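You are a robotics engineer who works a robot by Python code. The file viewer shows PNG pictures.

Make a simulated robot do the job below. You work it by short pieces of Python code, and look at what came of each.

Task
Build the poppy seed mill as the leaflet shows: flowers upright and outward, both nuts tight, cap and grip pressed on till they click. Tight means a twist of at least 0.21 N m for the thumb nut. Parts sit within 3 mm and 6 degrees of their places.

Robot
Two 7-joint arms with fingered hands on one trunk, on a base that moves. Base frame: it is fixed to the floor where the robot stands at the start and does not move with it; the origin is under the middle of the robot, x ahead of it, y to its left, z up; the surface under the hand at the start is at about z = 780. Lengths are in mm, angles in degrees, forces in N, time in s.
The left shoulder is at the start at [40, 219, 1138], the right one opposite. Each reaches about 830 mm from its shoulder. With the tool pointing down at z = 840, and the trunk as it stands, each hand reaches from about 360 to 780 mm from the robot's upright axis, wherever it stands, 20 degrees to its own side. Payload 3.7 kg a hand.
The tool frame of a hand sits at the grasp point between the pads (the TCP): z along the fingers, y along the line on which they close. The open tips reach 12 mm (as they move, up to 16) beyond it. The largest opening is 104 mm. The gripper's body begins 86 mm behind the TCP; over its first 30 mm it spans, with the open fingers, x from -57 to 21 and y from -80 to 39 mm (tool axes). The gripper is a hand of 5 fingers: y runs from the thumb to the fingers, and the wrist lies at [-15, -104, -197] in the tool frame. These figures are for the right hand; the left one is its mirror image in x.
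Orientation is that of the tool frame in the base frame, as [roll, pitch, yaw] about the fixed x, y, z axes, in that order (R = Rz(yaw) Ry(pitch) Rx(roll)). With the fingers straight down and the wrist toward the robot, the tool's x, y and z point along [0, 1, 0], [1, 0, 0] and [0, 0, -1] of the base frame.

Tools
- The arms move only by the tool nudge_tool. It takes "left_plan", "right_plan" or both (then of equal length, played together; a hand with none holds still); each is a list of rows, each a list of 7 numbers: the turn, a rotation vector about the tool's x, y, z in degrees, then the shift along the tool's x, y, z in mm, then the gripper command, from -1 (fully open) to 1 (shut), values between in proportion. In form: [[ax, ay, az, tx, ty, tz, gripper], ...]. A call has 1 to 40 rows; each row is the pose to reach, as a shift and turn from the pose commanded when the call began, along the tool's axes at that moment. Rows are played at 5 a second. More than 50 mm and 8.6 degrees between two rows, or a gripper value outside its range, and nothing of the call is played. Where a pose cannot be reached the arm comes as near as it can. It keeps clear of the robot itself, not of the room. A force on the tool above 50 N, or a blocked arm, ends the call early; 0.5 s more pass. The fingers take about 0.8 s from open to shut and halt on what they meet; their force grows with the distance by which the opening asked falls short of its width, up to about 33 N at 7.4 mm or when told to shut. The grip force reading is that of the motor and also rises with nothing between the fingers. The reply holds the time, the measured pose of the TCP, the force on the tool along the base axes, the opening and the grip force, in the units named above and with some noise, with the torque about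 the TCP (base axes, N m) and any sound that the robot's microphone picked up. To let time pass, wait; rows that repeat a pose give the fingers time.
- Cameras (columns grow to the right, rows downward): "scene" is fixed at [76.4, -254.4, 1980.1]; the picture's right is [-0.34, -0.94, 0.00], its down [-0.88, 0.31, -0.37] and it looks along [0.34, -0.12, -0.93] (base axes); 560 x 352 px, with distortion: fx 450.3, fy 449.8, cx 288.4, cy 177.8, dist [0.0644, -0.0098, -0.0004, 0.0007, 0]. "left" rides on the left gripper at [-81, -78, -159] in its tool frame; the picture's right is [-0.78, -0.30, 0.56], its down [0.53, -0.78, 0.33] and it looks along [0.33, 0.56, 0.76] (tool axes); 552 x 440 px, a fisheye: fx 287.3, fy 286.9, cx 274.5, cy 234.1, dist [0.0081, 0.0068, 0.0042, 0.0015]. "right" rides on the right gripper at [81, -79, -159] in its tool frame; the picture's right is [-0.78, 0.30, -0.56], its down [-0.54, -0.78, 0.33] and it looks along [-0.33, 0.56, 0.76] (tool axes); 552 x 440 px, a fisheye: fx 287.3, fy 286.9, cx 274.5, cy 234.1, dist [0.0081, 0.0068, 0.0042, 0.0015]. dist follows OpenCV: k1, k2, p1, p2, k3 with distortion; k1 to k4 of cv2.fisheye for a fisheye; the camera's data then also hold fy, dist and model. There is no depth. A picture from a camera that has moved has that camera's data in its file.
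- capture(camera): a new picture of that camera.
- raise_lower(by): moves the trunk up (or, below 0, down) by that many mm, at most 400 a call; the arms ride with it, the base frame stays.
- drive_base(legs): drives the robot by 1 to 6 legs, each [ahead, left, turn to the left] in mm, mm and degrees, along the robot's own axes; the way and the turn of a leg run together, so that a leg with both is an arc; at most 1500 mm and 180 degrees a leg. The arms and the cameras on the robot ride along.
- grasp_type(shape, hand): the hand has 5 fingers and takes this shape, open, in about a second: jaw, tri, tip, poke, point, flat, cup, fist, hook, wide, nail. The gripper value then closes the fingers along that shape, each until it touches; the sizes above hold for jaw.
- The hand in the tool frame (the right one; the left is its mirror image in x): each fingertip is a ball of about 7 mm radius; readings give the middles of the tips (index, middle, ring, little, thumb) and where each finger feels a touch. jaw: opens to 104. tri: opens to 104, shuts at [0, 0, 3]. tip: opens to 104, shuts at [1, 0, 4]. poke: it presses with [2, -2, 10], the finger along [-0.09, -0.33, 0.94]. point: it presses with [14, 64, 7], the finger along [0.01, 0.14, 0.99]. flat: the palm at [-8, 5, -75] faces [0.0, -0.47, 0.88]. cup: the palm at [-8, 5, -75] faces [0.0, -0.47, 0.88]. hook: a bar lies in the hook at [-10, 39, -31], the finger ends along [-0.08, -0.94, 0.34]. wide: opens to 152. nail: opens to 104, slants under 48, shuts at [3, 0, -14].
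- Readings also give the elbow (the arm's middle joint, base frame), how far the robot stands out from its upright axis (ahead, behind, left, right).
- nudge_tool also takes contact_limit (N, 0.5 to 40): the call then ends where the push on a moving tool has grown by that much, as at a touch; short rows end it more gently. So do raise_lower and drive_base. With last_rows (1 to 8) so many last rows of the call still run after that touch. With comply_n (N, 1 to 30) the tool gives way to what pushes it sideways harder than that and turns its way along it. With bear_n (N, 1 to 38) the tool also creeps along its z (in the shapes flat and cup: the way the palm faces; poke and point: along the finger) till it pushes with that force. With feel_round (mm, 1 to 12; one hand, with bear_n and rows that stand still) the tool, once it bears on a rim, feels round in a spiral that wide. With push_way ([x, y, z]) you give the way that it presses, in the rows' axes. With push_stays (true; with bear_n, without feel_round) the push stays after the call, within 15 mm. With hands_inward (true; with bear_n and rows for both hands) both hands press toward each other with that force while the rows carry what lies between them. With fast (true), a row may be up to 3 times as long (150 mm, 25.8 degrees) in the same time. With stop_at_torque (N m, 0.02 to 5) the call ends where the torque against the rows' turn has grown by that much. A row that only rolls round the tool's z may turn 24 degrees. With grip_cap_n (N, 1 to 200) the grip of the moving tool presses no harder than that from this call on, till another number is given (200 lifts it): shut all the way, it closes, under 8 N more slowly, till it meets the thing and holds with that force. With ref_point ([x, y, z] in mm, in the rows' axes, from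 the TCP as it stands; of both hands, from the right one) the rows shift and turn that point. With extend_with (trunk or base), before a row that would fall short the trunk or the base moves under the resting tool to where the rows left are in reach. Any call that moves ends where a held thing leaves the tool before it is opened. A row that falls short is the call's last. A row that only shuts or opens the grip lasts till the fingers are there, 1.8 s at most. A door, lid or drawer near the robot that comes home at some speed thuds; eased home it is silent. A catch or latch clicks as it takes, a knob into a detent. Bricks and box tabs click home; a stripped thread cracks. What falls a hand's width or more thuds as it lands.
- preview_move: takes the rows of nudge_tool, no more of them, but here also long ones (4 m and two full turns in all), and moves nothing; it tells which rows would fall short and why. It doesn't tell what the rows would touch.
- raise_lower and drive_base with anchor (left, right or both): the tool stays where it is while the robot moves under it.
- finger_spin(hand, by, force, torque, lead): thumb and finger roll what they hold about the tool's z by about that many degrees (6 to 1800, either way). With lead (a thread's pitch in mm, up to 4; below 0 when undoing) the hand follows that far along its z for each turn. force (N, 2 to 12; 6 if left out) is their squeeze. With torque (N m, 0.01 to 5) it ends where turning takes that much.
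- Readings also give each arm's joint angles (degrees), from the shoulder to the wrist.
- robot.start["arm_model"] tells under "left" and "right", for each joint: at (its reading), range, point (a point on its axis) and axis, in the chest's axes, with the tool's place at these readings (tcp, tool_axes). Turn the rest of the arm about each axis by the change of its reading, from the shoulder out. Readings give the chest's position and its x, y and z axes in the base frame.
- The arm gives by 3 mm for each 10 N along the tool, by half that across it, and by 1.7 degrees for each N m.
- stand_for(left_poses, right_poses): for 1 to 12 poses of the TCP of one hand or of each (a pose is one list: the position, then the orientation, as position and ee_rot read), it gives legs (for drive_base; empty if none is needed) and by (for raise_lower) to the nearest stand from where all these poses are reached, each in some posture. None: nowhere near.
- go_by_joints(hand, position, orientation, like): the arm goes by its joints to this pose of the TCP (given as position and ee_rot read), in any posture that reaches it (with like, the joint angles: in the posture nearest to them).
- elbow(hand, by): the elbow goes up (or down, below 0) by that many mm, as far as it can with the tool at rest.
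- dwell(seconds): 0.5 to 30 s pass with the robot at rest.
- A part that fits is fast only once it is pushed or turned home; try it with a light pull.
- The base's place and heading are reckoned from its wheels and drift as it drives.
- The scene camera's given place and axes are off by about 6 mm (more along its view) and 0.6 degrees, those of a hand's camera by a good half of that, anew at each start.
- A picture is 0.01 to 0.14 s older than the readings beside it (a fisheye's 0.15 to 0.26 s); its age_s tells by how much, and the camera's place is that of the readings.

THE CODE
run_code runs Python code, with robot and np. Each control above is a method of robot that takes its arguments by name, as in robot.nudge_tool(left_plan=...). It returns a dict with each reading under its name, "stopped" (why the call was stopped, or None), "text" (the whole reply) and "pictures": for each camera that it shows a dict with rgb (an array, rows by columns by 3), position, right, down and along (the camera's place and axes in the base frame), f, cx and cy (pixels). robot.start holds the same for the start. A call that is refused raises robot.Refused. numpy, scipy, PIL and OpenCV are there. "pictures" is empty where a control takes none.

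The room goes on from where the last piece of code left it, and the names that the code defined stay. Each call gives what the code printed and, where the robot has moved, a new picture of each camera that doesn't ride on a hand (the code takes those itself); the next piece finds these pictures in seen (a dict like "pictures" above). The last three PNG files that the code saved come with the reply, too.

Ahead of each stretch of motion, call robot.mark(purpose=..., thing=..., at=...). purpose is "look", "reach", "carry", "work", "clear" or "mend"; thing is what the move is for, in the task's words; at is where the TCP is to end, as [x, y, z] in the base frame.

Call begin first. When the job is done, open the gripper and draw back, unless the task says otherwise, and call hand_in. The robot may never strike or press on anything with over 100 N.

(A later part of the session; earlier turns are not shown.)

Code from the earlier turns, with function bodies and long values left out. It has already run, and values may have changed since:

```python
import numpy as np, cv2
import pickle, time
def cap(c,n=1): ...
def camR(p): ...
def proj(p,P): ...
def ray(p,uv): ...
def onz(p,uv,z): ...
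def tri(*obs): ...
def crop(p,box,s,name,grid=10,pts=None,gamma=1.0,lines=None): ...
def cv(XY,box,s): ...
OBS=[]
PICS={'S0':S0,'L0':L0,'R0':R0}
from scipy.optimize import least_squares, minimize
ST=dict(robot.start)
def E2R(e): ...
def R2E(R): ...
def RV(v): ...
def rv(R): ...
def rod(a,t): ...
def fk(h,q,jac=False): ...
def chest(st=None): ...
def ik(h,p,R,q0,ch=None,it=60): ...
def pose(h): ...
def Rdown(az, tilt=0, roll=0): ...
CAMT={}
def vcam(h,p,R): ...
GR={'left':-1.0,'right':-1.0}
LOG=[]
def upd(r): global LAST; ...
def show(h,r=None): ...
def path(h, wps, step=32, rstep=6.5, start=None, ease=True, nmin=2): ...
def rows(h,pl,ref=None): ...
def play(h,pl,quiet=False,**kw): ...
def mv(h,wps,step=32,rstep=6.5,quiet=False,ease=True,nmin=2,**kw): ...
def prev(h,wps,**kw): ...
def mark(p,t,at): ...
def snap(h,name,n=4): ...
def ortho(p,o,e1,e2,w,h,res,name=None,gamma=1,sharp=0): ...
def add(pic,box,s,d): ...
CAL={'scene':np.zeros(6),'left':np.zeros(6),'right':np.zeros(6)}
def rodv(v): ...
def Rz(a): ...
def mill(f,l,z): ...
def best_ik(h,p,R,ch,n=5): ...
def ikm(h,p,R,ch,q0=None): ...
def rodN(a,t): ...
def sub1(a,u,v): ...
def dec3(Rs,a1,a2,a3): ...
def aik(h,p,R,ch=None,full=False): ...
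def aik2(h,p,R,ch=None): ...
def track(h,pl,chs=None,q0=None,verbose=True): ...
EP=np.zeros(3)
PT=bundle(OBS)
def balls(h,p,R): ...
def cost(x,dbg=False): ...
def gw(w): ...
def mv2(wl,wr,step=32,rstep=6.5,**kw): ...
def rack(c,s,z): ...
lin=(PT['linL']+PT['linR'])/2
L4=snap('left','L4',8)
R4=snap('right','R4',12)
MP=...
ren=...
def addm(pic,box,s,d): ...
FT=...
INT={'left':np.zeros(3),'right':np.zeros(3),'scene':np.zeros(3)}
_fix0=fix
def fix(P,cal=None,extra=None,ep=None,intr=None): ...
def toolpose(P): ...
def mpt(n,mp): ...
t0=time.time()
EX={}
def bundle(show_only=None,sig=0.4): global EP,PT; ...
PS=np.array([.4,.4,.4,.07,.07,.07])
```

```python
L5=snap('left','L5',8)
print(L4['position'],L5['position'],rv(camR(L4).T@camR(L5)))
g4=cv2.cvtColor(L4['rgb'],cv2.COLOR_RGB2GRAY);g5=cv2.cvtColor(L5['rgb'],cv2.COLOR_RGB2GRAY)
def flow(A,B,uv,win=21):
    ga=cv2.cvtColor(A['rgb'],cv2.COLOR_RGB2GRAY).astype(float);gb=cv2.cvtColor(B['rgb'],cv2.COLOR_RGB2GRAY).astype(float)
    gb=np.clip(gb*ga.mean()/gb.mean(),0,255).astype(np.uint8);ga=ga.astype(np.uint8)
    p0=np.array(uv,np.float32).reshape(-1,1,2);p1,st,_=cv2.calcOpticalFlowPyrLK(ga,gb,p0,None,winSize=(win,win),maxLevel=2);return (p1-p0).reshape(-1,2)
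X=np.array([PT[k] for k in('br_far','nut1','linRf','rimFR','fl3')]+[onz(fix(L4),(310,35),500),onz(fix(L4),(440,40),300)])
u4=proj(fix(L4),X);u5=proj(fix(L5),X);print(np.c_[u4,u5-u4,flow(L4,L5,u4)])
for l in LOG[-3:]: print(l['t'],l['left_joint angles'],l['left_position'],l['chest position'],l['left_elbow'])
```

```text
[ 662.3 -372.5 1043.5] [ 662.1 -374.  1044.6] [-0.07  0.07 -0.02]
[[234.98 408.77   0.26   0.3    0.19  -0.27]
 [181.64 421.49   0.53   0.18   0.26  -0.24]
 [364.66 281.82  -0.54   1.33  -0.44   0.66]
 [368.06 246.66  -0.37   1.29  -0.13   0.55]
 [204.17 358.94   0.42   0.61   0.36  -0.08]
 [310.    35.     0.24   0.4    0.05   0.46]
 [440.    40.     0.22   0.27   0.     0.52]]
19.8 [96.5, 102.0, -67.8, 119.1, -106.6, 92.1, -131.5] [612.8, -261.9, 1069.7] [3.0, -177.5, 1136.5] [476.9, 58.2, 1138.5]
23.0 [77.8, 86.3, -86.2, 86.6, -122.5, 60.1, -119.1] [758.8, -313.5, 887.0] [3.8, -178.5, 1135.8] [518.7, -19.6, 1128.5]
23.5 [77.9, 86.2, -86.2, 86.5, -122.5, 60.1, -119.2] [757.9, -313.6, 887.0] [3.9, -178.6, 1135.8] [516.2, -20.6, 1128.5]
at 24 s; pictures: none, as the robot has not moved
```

```python
def mill(f,l,z): return np.array([MP['cx'],MP['cy'],0])+Rz(MP['az'])@np.array([f,l,0])+[0,0,z]
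MAZ=MP['az'];RAZ=-15.0
def boxl(c,R,sx,sy,sz):
    V=lambda i,j,k:np.array(c)+R@np.array([i*sx/2,j*sy/2,k*sz/2])
    L=[[V(-1,-1,k),V(1,-1,k),V(1,1,k),V(-1,1,k),V(-1,-1,k)] for k in(-1,1)]
    return L+[[V(i,j,-1),V(i,j,1)] for i in(-1,1) for j in(-1,1)]
CMD={'left':(rack(lin,-12,885),Rdown(-14.8)),'right':(np.array([305,-652,888.]),Rdown(-16,23,31))}
lin=np.array([759.2,-302.7,820])
crop(fix(L5),(280,255,400,340),8,'a.png',gamma=0.8,lines=boxl(lin-[0,0,17.5],Rz(RAZ),6,110.5,35))
mark('reach','front rail',rack(lin,-11,812))
r=mv('left',[(rack(lin,-11,812),Rdown(RAZ),gw(26))],step=22)
L6=snap('left','L6',4)
crop(fix(L6),(200,170,420,370),5,'b.png',gamma=0.8,lines=boxl(lin-[0,0,17.5],Rz(RAZ),6,110.5,35));print(toolpose(L6)[0])
```

```text
t 24.9 stop None | left [757.5, -314.8, 811.3] [-179.8, 0.0, 75.1] F [-0.8, -0.2, 0.7] T [0.0, 0.0, 0.03] w 25.7 gf 0.0
    left joints allow a turn about the tool's z of : [30.0, -100.0]
[ 756.96 -313.97  811.81]
at 25 s; pictures: scene, a.png, b.png
```

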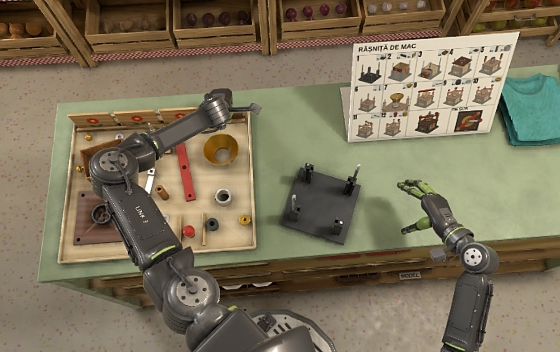

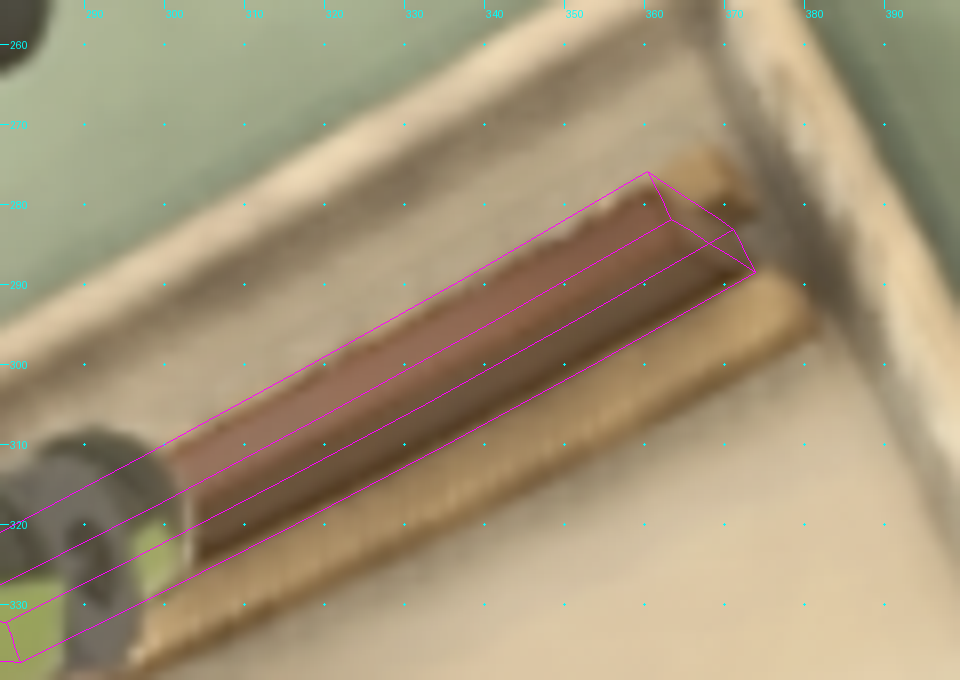

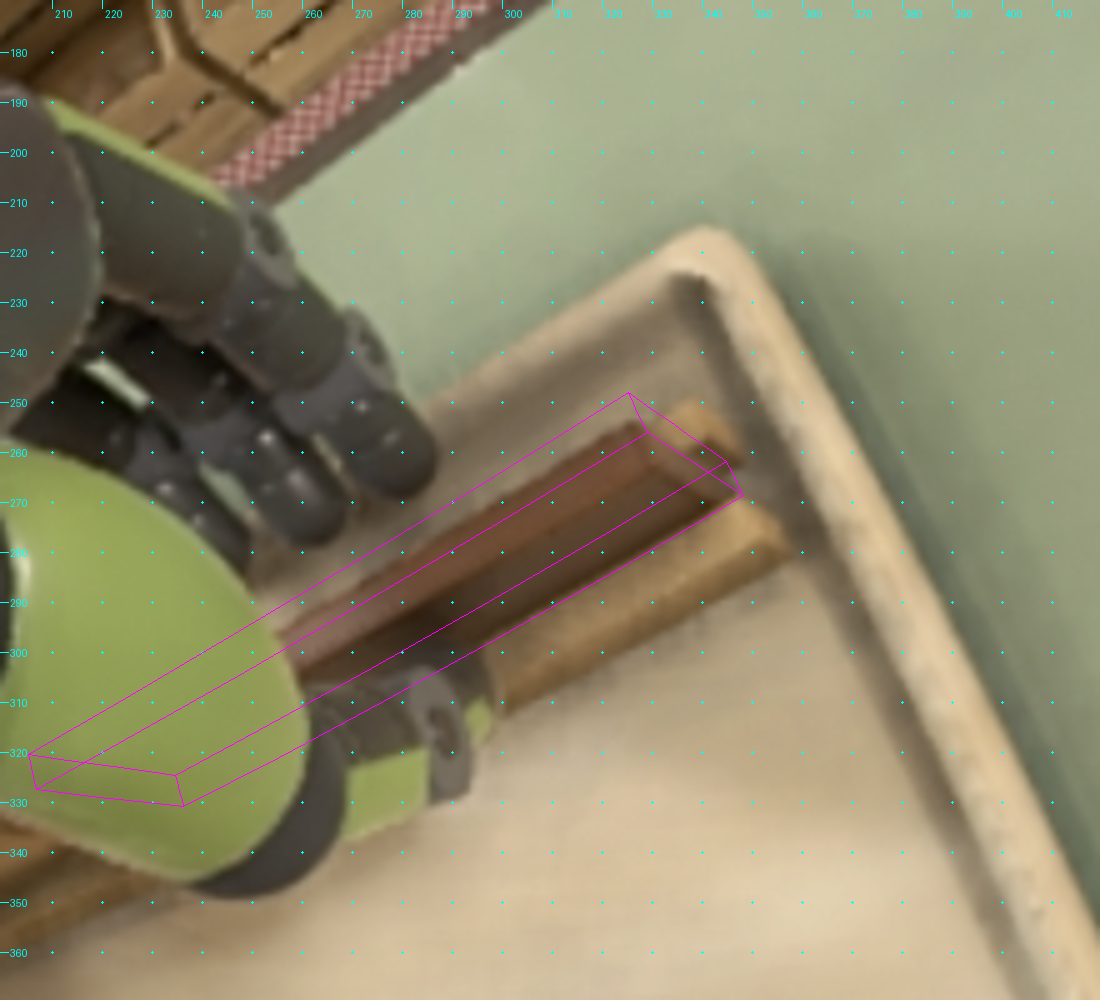

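```python
add('L6',(200,170),5,dict(linRf=(650,461),linRb=(633,421),railR=(778,524),rimFR=(708,250)))
add('L5',(280,255),8,dict(linRf=(675,237),linRb=(657,187),railR=(800,292)))
add('L3',(260,205),13,dict(linRb=(1022,255)))
add('R4',(105,90),8,dict(rimFR=(298,503)))
print(L6['st']['left_fingertips'])
FT+= [('L6',np.array(L6['st']['left_fingertips'][0]),cv((394,454),(200,170),5)),('L6',np.array(L6['st']['left_fingertips'][1]),cv((304,502),(200,170),5))]
bundle(['lin','w','br','r']);print(EX['L6'],EX['L5'])
for k in('L3','L4','L5','L6'):
    P=PICS[k];s=P['st'];p=np.array(s['left_position']);R=E2R(s['left_ee_rot']);print(k,R.T@(P['position']-p),rv((camR(P)@R).T@CAMT['left'][1]))
```

```text
[[-6.5, 19.3, 4.0], [11.3, 20.4, 3.7], [27.1, 21.3, 0.2], [43.0, 22.3, -12.1], [0.3, -19.7, 3.5]]
chi2 294 dof 302 EP [ 1.4  -1.09 -0.04] [0.71 0.79 0.06]
scene [  3.34  -0.75 -11.56  -0.08   0.1   -0.27] [2.51 2.59 2.8  0.13 0.12 0.07] [-0.06 -0.12  0.01]
left [-1.36 -2.53 -4.8  -0.2   0.34  0.16] [0.48 0.46 1.32 0.12 0.13 0.08] [-0.23 -0.33 -0.38]
right [-1.53 -0.3  -1.9  -0.11  0.01 -0.2 ] [0.81 0.83 1.02 0.1  0.11 0.07] [-0.05  0.15  0.02]
cx=408.9(0.6) cy=-477.8(0.6) az=-37.8(0.1) hp=89.2(0.2) zp=794.5(1.1) zt=782.2(1.2) po=70.5(0.2) pi=48.8(0.1) zq=879.9(1.1) rr=63.2(0.1) zr=981.5(1.0) zn=891.1(1.1) g1=56.0(0.4) g2=63.7(0.4) gb=55.9(0.3) zl=843.6(1.2)
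extra {'L0': [0.28, -0.0, -0.23, 0.03, 0.09, 0.04], 'L3': [-0.13, 0.25, -0.01, -0.07, -0.03, -0.06], 'L6': [-0.2, -0.92, 0.23, 0.09, -0.03, -0.02], 'R1': [-0.31, -0.03, 0.87, -0.03, 0.04, -0.04], 'R2': [-0.23, 0.3, -0.28, -0.04, -0.1, -0.02], 'R4': [0.38, -0.21, -0.57, 0.07, 0.03, 0.03]}
bad [('R0', 'm:rr,rr,zn', [1.4, -0.1]), ('L3', 'railR', [1.8, 0.1]), ('S0', 'railR', [0.9, 1.2]), ('R4', 'm:pi,pi,zq', [-1.6, -0.0]), ('R1', 'm:-po,-po,zq', [-0.9, -2.9]), ('R1', 'm:-po,-pi,zq', [0.3, -1.1]), ('R1', 'm:-pi,pi,zq', [-0.1, 1.3]), ('R4', 'linRf', [-1.4, 0.2])]
tips [[-0.8, -0.3], [-0.1, -0.6], [1.4, -0.0], [0.1, 1.0]]
{'br_far': [733.5, -153.6, 795.4], 'br_mid': [644.4, -146.0, 796.2], 'br_near': [556.1, -138.8, 795.0], 'linRb': [744.5, -355.8, 821.4], 'linRf': [738.8, -354.2, 821.8], 'railR': [732.4, -357.7, 795.2], 'rimFR': [770.7, -377.5, 793.4], 'rimNR': [357.4, -265.3, 794.3], 'w1L': [869.3, 110.0, 867.4], 'w1R': [840.6, 2.9, 868.4], 'w2L': [835.9, -10.5, 869.7], 'w2R': [808.7, -115.3, 868.7], 'w3L': [802.8, -130.0, 869.7], 'w3R': [776.4, -235.1, 867.5], 'wash': [517.4, -57.3, 789.0], 'wash2': [805.0, 7.8, 788.0]}
[-0.2  -0.92  0.23  0.09 -0.03 -0.02] [-0.12  0.33 -0.03 -0.04 -0.01  0.02]
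L3 [ -82.49  -78.21 -158.04] [ 0.05 -0.06  0.02]
L4 [ -81.56  -78.36 -156.51] [ 0.21 -0.04 -0.08]
L5 [ -83.    -77.32 -157.47] [ 0.15  0.15 -0.1 ]
L6 [ -80.41  -79.12 -158.22] [ 0.12  0.15 -0.2 ]
at 25 s; pictures: none, as the robot has not moved
```

```python
PS=np.array([.7,.7,.7,.08,.08,.08]);OBS[:]=[o for o in OBS if o[1] not in('railR',) and not(o[0]=='R1' and o[1]=='m:-po,-po,zq')]
bundle(['lin','w'])
def rel(h,rws,quiet=False,**kw):
    r=upd(robot.nudge_tool(**{h+'_plan':[[float(v) for v in w] for w in rws]},**kw));GR[h]=float(rws[-1][6])
    if not quiet: show(h)
    return r
r=rel('left',[[0,0,0,0,-2,0,gw(20)],[0,0,0,0,-2,0,1],[0,0,0,0,-2,0,1]],grip_cap_n=18)
print(r['left_fingertips'])
L7=snap('left','L7',4);crop(fix(L7),(200,200,380,350),5,'a.png',gamma=0.8)
```

```text
chi2 224 dof 293 EP [ 1.2  -1.09 -0.02] [0.86 0.97 0.07]
scene [  4.04  -0.06 -11.64  -0.04   0.07  -0.26] [2.56 2.61 2.94 0.13 0.12 0.08] [-0.07 -0.1   0.  ]
left [-0.95 -2.25 -5.42 -0.14  0.27  0.12] [0.52 0.51 1.48 0.13 0.13 0.09] [-0.13 -0.24 -0.25]
right [-1.42 -0.05 -1.25 -0.11  0.   -0.18] [0.93 0.93 1.17 0.11 0.11 0.08] [-0.12  0.1   0.07]
cx=409.1(0.8) cy=-478.0(0.7) az=-37.8(0.1) hp=89.2(0.2) zp=794.0(1.4) zt=781.7(1.5) po=70.4(0.2) pi=48.8(0.1) zq=879.5(1.3) rr=63.2(0.2) zr=981.2(1.2) zn=890.7(1.3) g1=56.1(0.4) g2=63.7(0.4) gb=55.9(0.3) zl=843.3(1.4)
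extra {'L3': [-0.25, 0.54, -0.04, -0.08, -0.02, -0.06], 'L6': [-0.23, -1.29, 0.21, 0.05, -0.02, -0.02], 'R1': [-0.54, -0.12, 1.36, -0.03, 0.04, -0.04], 'R2': [-0.36, 0.5, -0.43, -0.03, -0.09, -0.0], 'R4': [0.58, -0.21, -0.81, 0.05, 0.02, 0.01]}
bad [('R0', 'm:rr,rr,zn', [1.5, -0.0]), ('R4', 'm:pi,pi,zq', [-1.6, 0.0]), ('R1', 'm:-po,-pi,zq', [0.2, -1.1]), ('R1', 'm:-pi,pi,zq', [-0.2, 1.2]), ('R4', 'linRf', [-1.3, 0.3])]
tips [[-0.9, -0.3], [-0.1, -0.6], [1.3, -0.0], [0.0, 1.0]]
{'linRb': [745.0, -356.0, 820.5], 'linRf': [739.1, -354.4, 821.3], 'w1L': [869.9, 110.4, 867.3], 'w1R': [841.1, 3.2, 868.3], 'w2L': [836.4, -10.3, 869.5], 'w2R': [809.2, -115.2, 868.6], 'w3L': [803.3, -129.9, 869.6], 'w3R': [776.8, -235.1, 867.4], 'wash': [517.6, -57.3, 788.9], 'wash2': [805.6, 8.0, 787.9]}
t 26.6 stop None | left [756.0, -313.6, 813.3] [180.0, 0.0, 75.0] F [-0.1, -1.1, 2.7] T [0.06, -0.01, -0.04] w 3.3 gf 17.9
    left_mean force : [0.72, -0.4, 3.11]
    left_touch : [[-9.3, 9.3, 10.2], [15.1, 9.7, 11.7], [27.6, 2.5, -0.1], [43.2, 2.2, -9.2], [4.2, -10.5, 8.8]]
    right_mean force : [0.03, -0.26, 0.24]
    left joints allow a turn about the tool's z of : [30.0, -100.0]
[[-6.2, 9.1, 4.5], [10.7, 12.4, 3.9], [28.2, 8.3, -0.1], [42.8, 6.9, -11.3], [0.1, -12.0, 4.9]]
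at 27 s; pictures: scene, a.png
```

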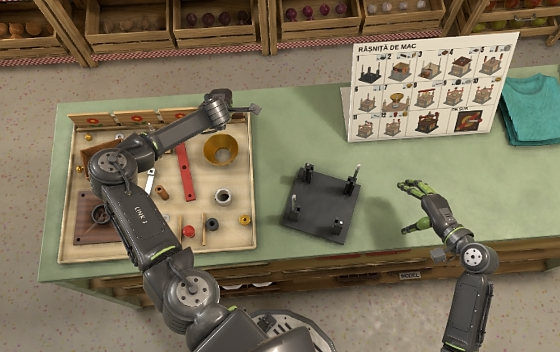

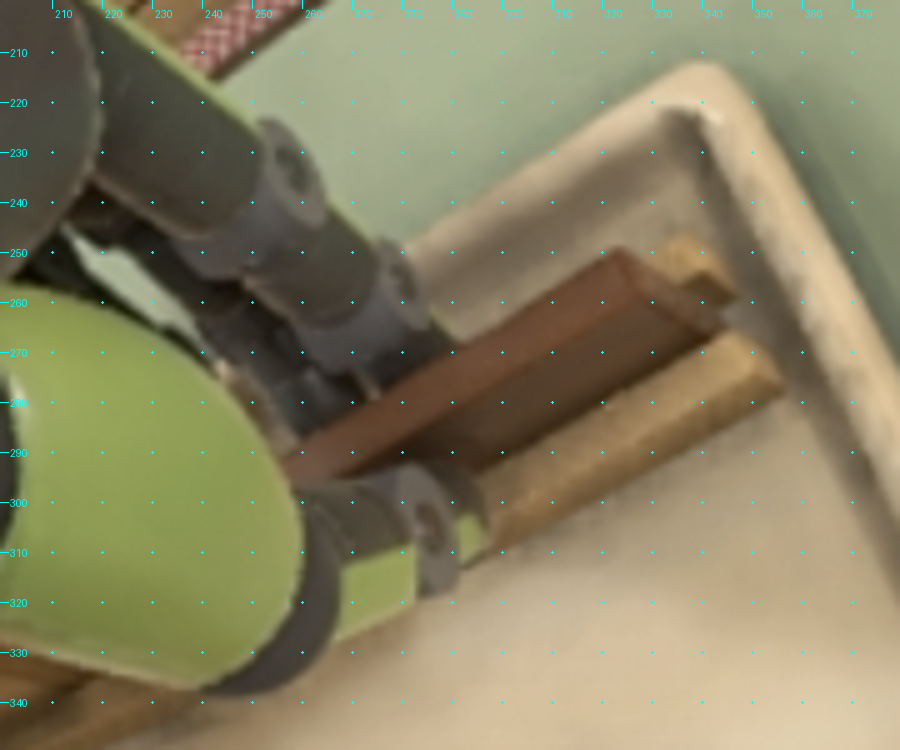

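```python
p,R=pose('left')
hov=mill(-85,-11,925)
wl=[(p+[0,0,45],R),(p+[-40,0,110],None),([520,-330,950],Rdown(-28)),([400,-345,945],Rdown(MAZ))]
mark('carry','front rail',hov)
r=mv('left',[(p+[0,0,30],R)],step=14);print(r['left_fingertips'])
L8=snap('left','L8',4);crop(fix(L8),(200,200,380,350),5,'a.png',gamma=0.8)
print(mill(-63,63,0),mill(-85,-11,0))
```

```text
t 27.6 stop None | left [755.6, -313.1, 840.4] [-179.9, 0.0, 75.1] F [-1.2, 0.2, -0.4] T [0.0, -0.01, 0.02] w 2.2 gf 18.5
    left_touch : [[-6.9, 5.7, 3.5], [10.6, 4.3, 3.4], [26.6, 2.0, 0.0], None, [-1.6, -2.7, 2.4]]
    left joints allow a turn about the tool's z of : [30.0, -100.0]
[[-6.3, 9.5, 3.4], [10.6, 8.8, 3.0], [27.1, 7.5, -0.2], [41.8, 6.1, -13.5], [-1.0, -8.1, 2.4]]
[ 398.   -389.62    0.  ] [ 335.25 -434.59    0.  ]
at 28 s; pictures: scene, a.png
```

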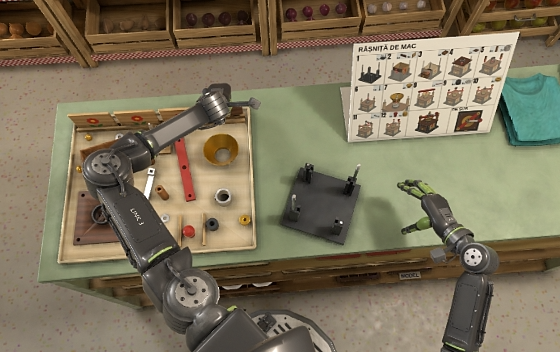

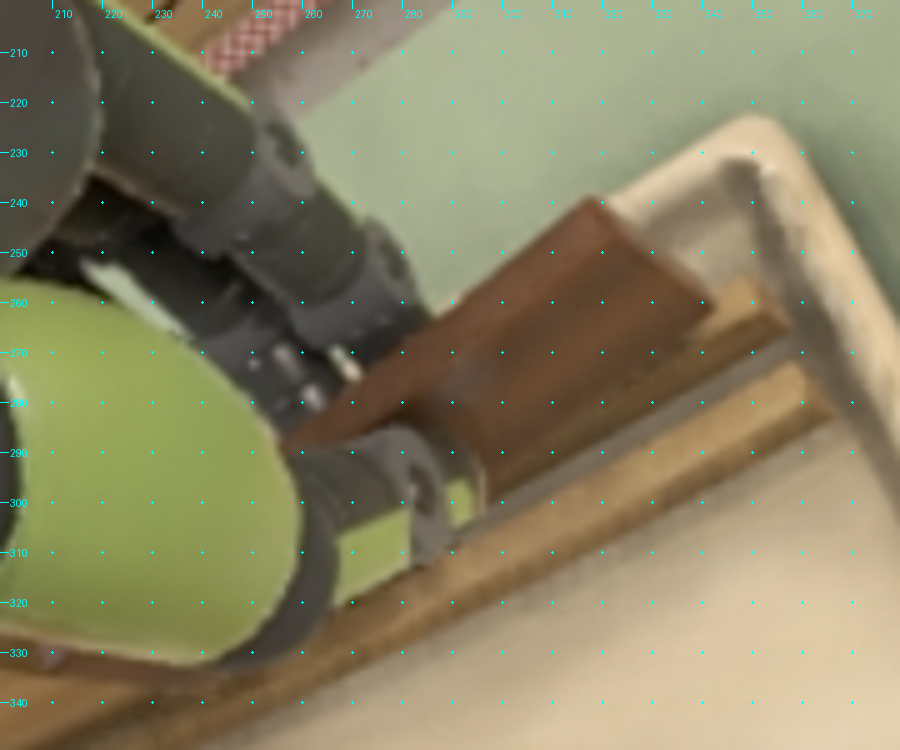

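```python
r=upd(robot.raise_lower(by=55,anchor='right'));show('left');print(r['chest position'],r['right_position'])
p,R=pose('left')
wl=[([660,-330,1000],Rdown(-22)),([450,-400,1040],Rdown(-34)),(mill(-84,-13,1025),Rdown(MAZ)),(mill(-82,-13,930),Rdown(MAZ))]
pv=prev('left',wl);track('left',path('left',wl));
```

```text
t 29.2 stop None | left [756.1, -313.7, 896.0] [-179.9, 0.0, 75.1] F [-1.1, 0.6, -0.2] T [0.01, 0.02, 0.02] w 2.2 gf 18.7
    left_touch : [[-7.9, 5.0, 4.4], [10.5, 4.2, 3.2], [27.0, 2.1, 0.5], None, [-0.7, -3.0, 2.3]]
[4.2, -178.7, 1190.8] [304.5, -653.0, 887.8]
22 every row is in reach
left fingertips at the last pose, as now bent (base frame): [[338.0, -448.0, 925.0], [349.0, -434.0, 926.0], [357.0, -420.0, 929.0], [366.0, -408.0, 942.0], [328.0, -433.0, 926.0]]
0 [  77.   86.  -91.   89. -125.   56. -114.] 0.0 39
3 [  78.   90.  -83.  100. -124.   66. -116.] 0.0 40
6 [  78.   92.  -76.  112. -122.   75. -114.] 0.0 32
9 [  80.   88.  -72.  126. -121.   87. -106.] 0.0 18
12 [  86.   74.  -74.  136. -120.  100.  -93.] 0.0 8
15 [  98.   52.  -89.  140. -116.  106.  -70.] 0.0 4
18 [ 104.   48. -104.  140. -119.   99.  -63.] 0.0 4
21 [  97.   46. -114.  138. -132.   94.  -57.] 0.0 6
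at 29 s; pictures: scene
```

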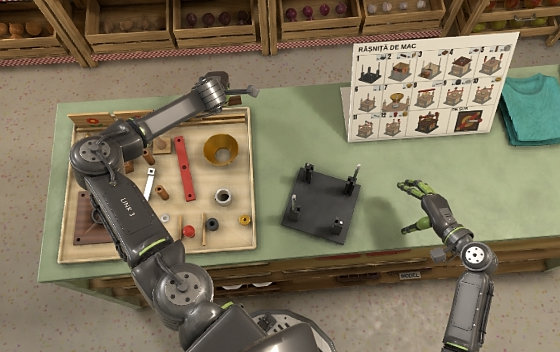

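```python
r=mv('left',wl,step=36)
L9=snap('left','L9',8);R9=snap('right','R9',8)
def postl(sf,sl,top_only=False):
    m=MP;o=[(m['po'],m['po']),(m['pi'],m['po']),(m['pi'],m['g2']),(m['gb'],m['g2']),(m['gb'],m['g1']),(m['pi'],m['g1']),(m['pi'],m['pi']),(m['g1'],m['pi']),(m['g1'],m['gb']),(m['g2'],m['gb']),(m['g2'],m['pi']),(m['po'],m['pi']),(m['po'],m['po'])]
    L=[[mill(sf*a_,sl*b_,m['zq']) for a_,b_ in o]]
    L.append([mill(sf*m['rr'],sl*m['rr'],z) for z in(m['zq'],m['zr'] if sf!=sl else m['zn'])])
    return L
def milll(): return sum([postl(a_,b_) for a_ in(-1,1) for b_ in(-1,1)],[])+[[mill(a_*MP['hp'],b_*MP['hp'],MP['zp']) for a_,b_ in((1,1),(1,-1),(-1,-1),(-1,1),(1,1))]]
crop(fix(L9),(160,60,500,440),4,'a.png',gamma=0.65,lines=milll(),grid=20)
crop(fix(R9),(0,70,160,290),6,'b.png',gamma=0.65,lines=milll())
```

```text
t 33.6 stop None | left [334.4, -437.5, 928.2] [-180.0, 0.2, 52.1] F [0.7, 0.1, -0.1] T [-0.03, -0.02, -0.01] w 2.2 gf 18.4
    left_touch : [[-1.3, 6.2, 3.8], [8.7, 5.5, 2.9], [25.2, 1.7, -0.9], None, [2.4, -2.8, 3.1]]
    left joints allow a turn about the tool's z of : [80.0, -270.0]
at 34 s; pictures: scene, a.png, b.png
```

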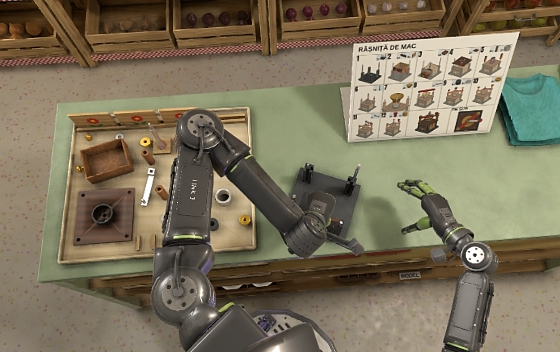

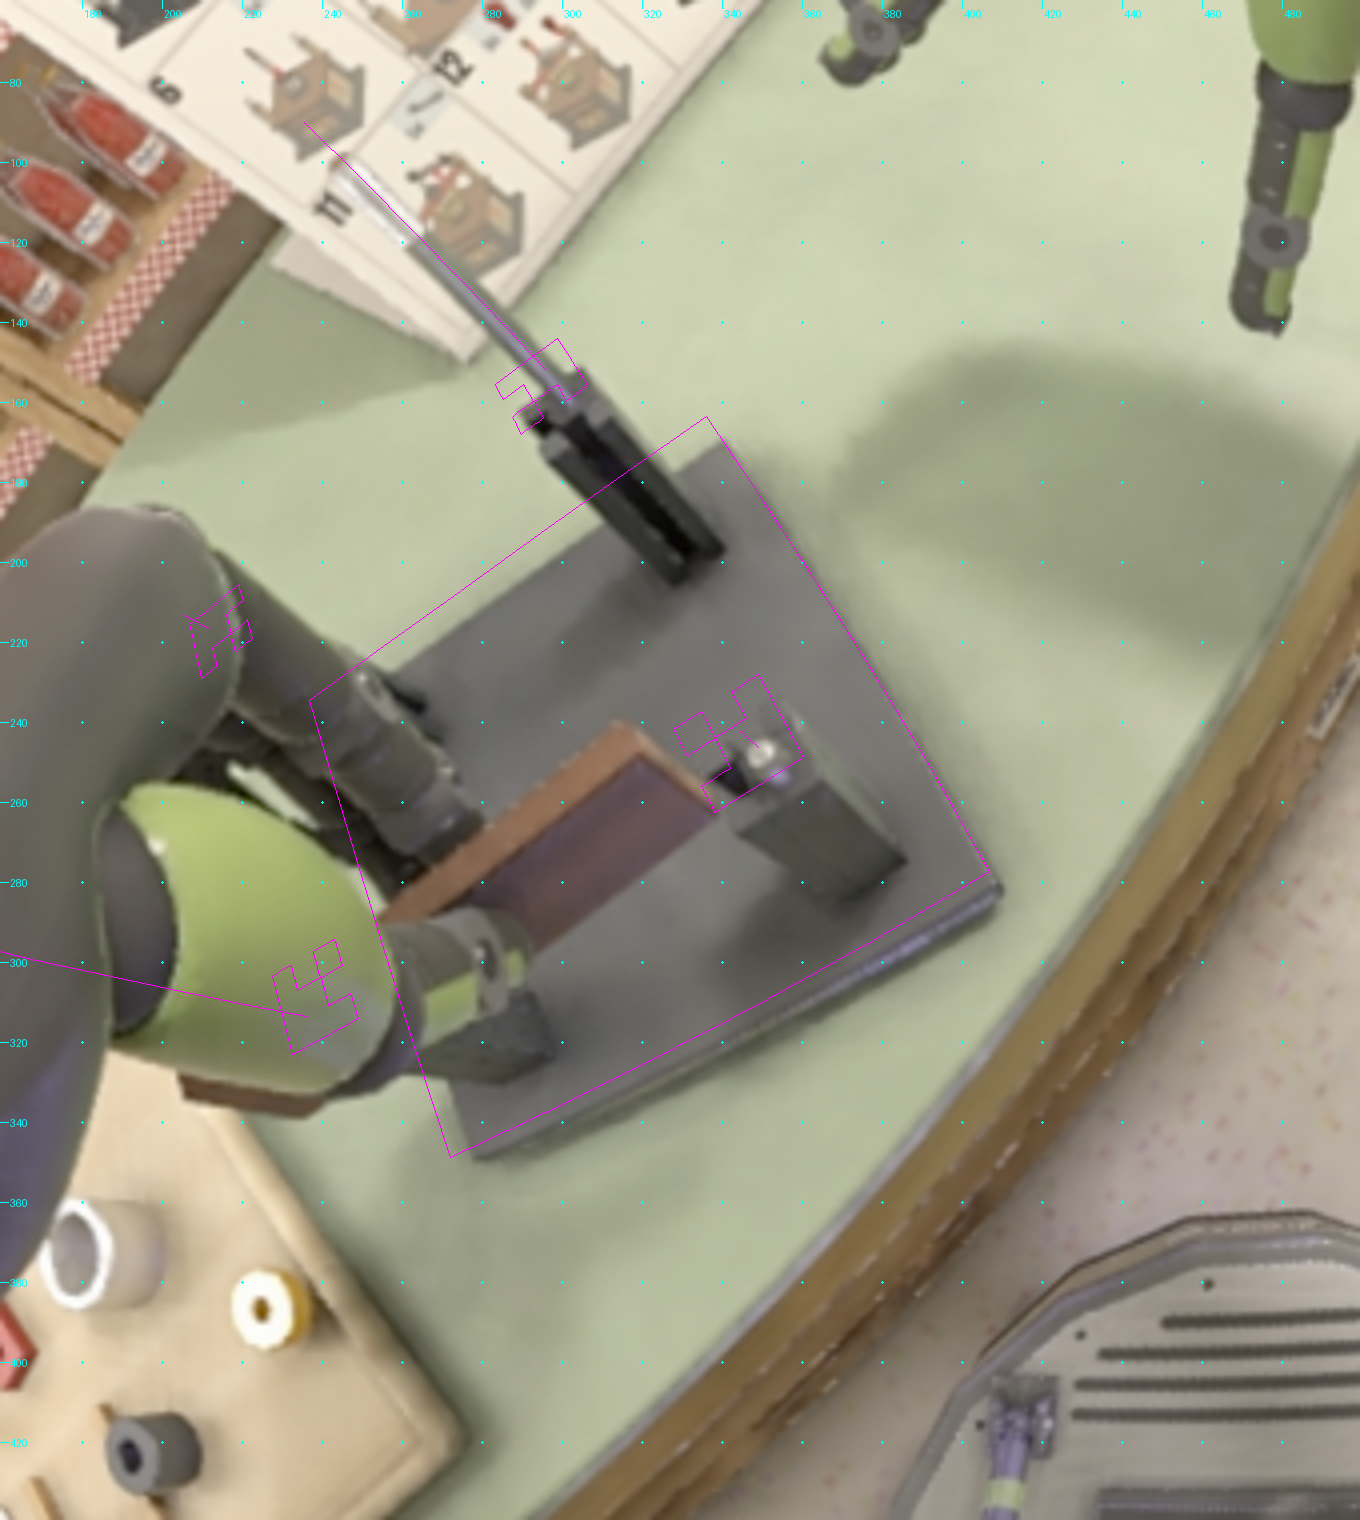

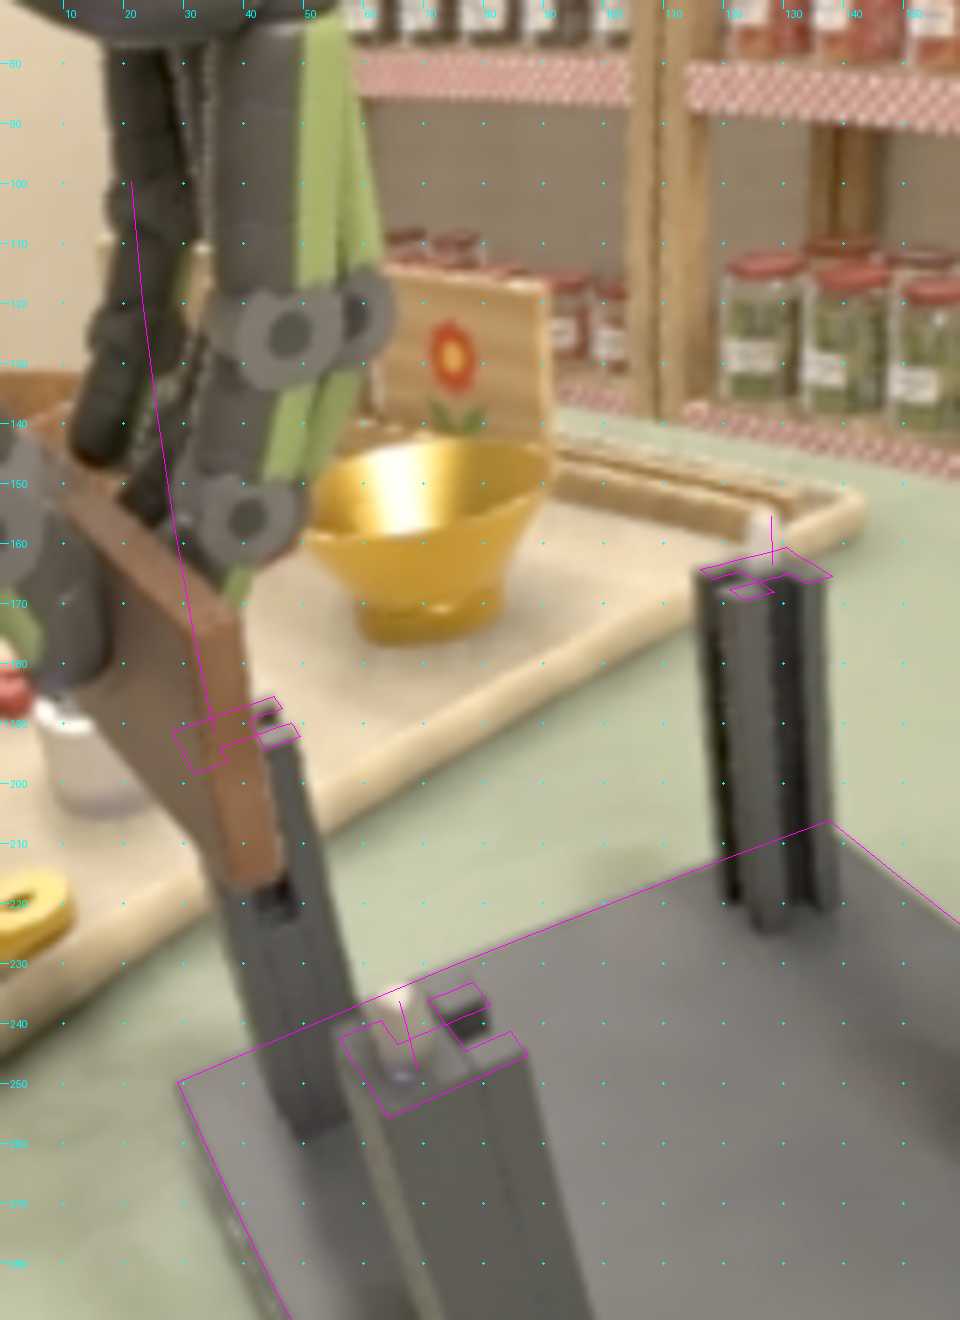

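```python
def settle(): return upd(robot.dwell(seconds=0.5))
settle();show('left')
L10=snap('left','L10',8);R10=snap('right','R10',8);print(L9['position'],L10['position'],toolpose(L10)[0])
crop(fix(L10),(200,70,440,370),5,'a.png',gamma=0.65,lines=milll(),grid=20)
crop(fix(R10),(0,120,100,270),8,'b.png',gamma=0.65)
```

```text
t 34.1 stop None | left [336.0, -438.3, 930.5] [-180.0, 0.2, 52.1] F [0.7, -0.9, 0.1] T [-0.02, -0.01, 0.01] w 2.8 gf 17.7
    left_mean force : [-0.26, -0.24, -0.35]
    left_touch : [[-2.4, 5.9, 3.8], [9.2, 5.0, 3.2], [27.1, 2.5, 0.2], [41.4, 1.5, -10.4], [3.0, -2.9, 3.1]]
    right_mean force : [-0.16, 0.19, 0.05]
[ 223.4 -453.  1087.3] [ 223.7 -453.7 1088. ] [ 334.54 -438.8   929.62]
at 34 s; pictures: scene, a.png, b.png
```

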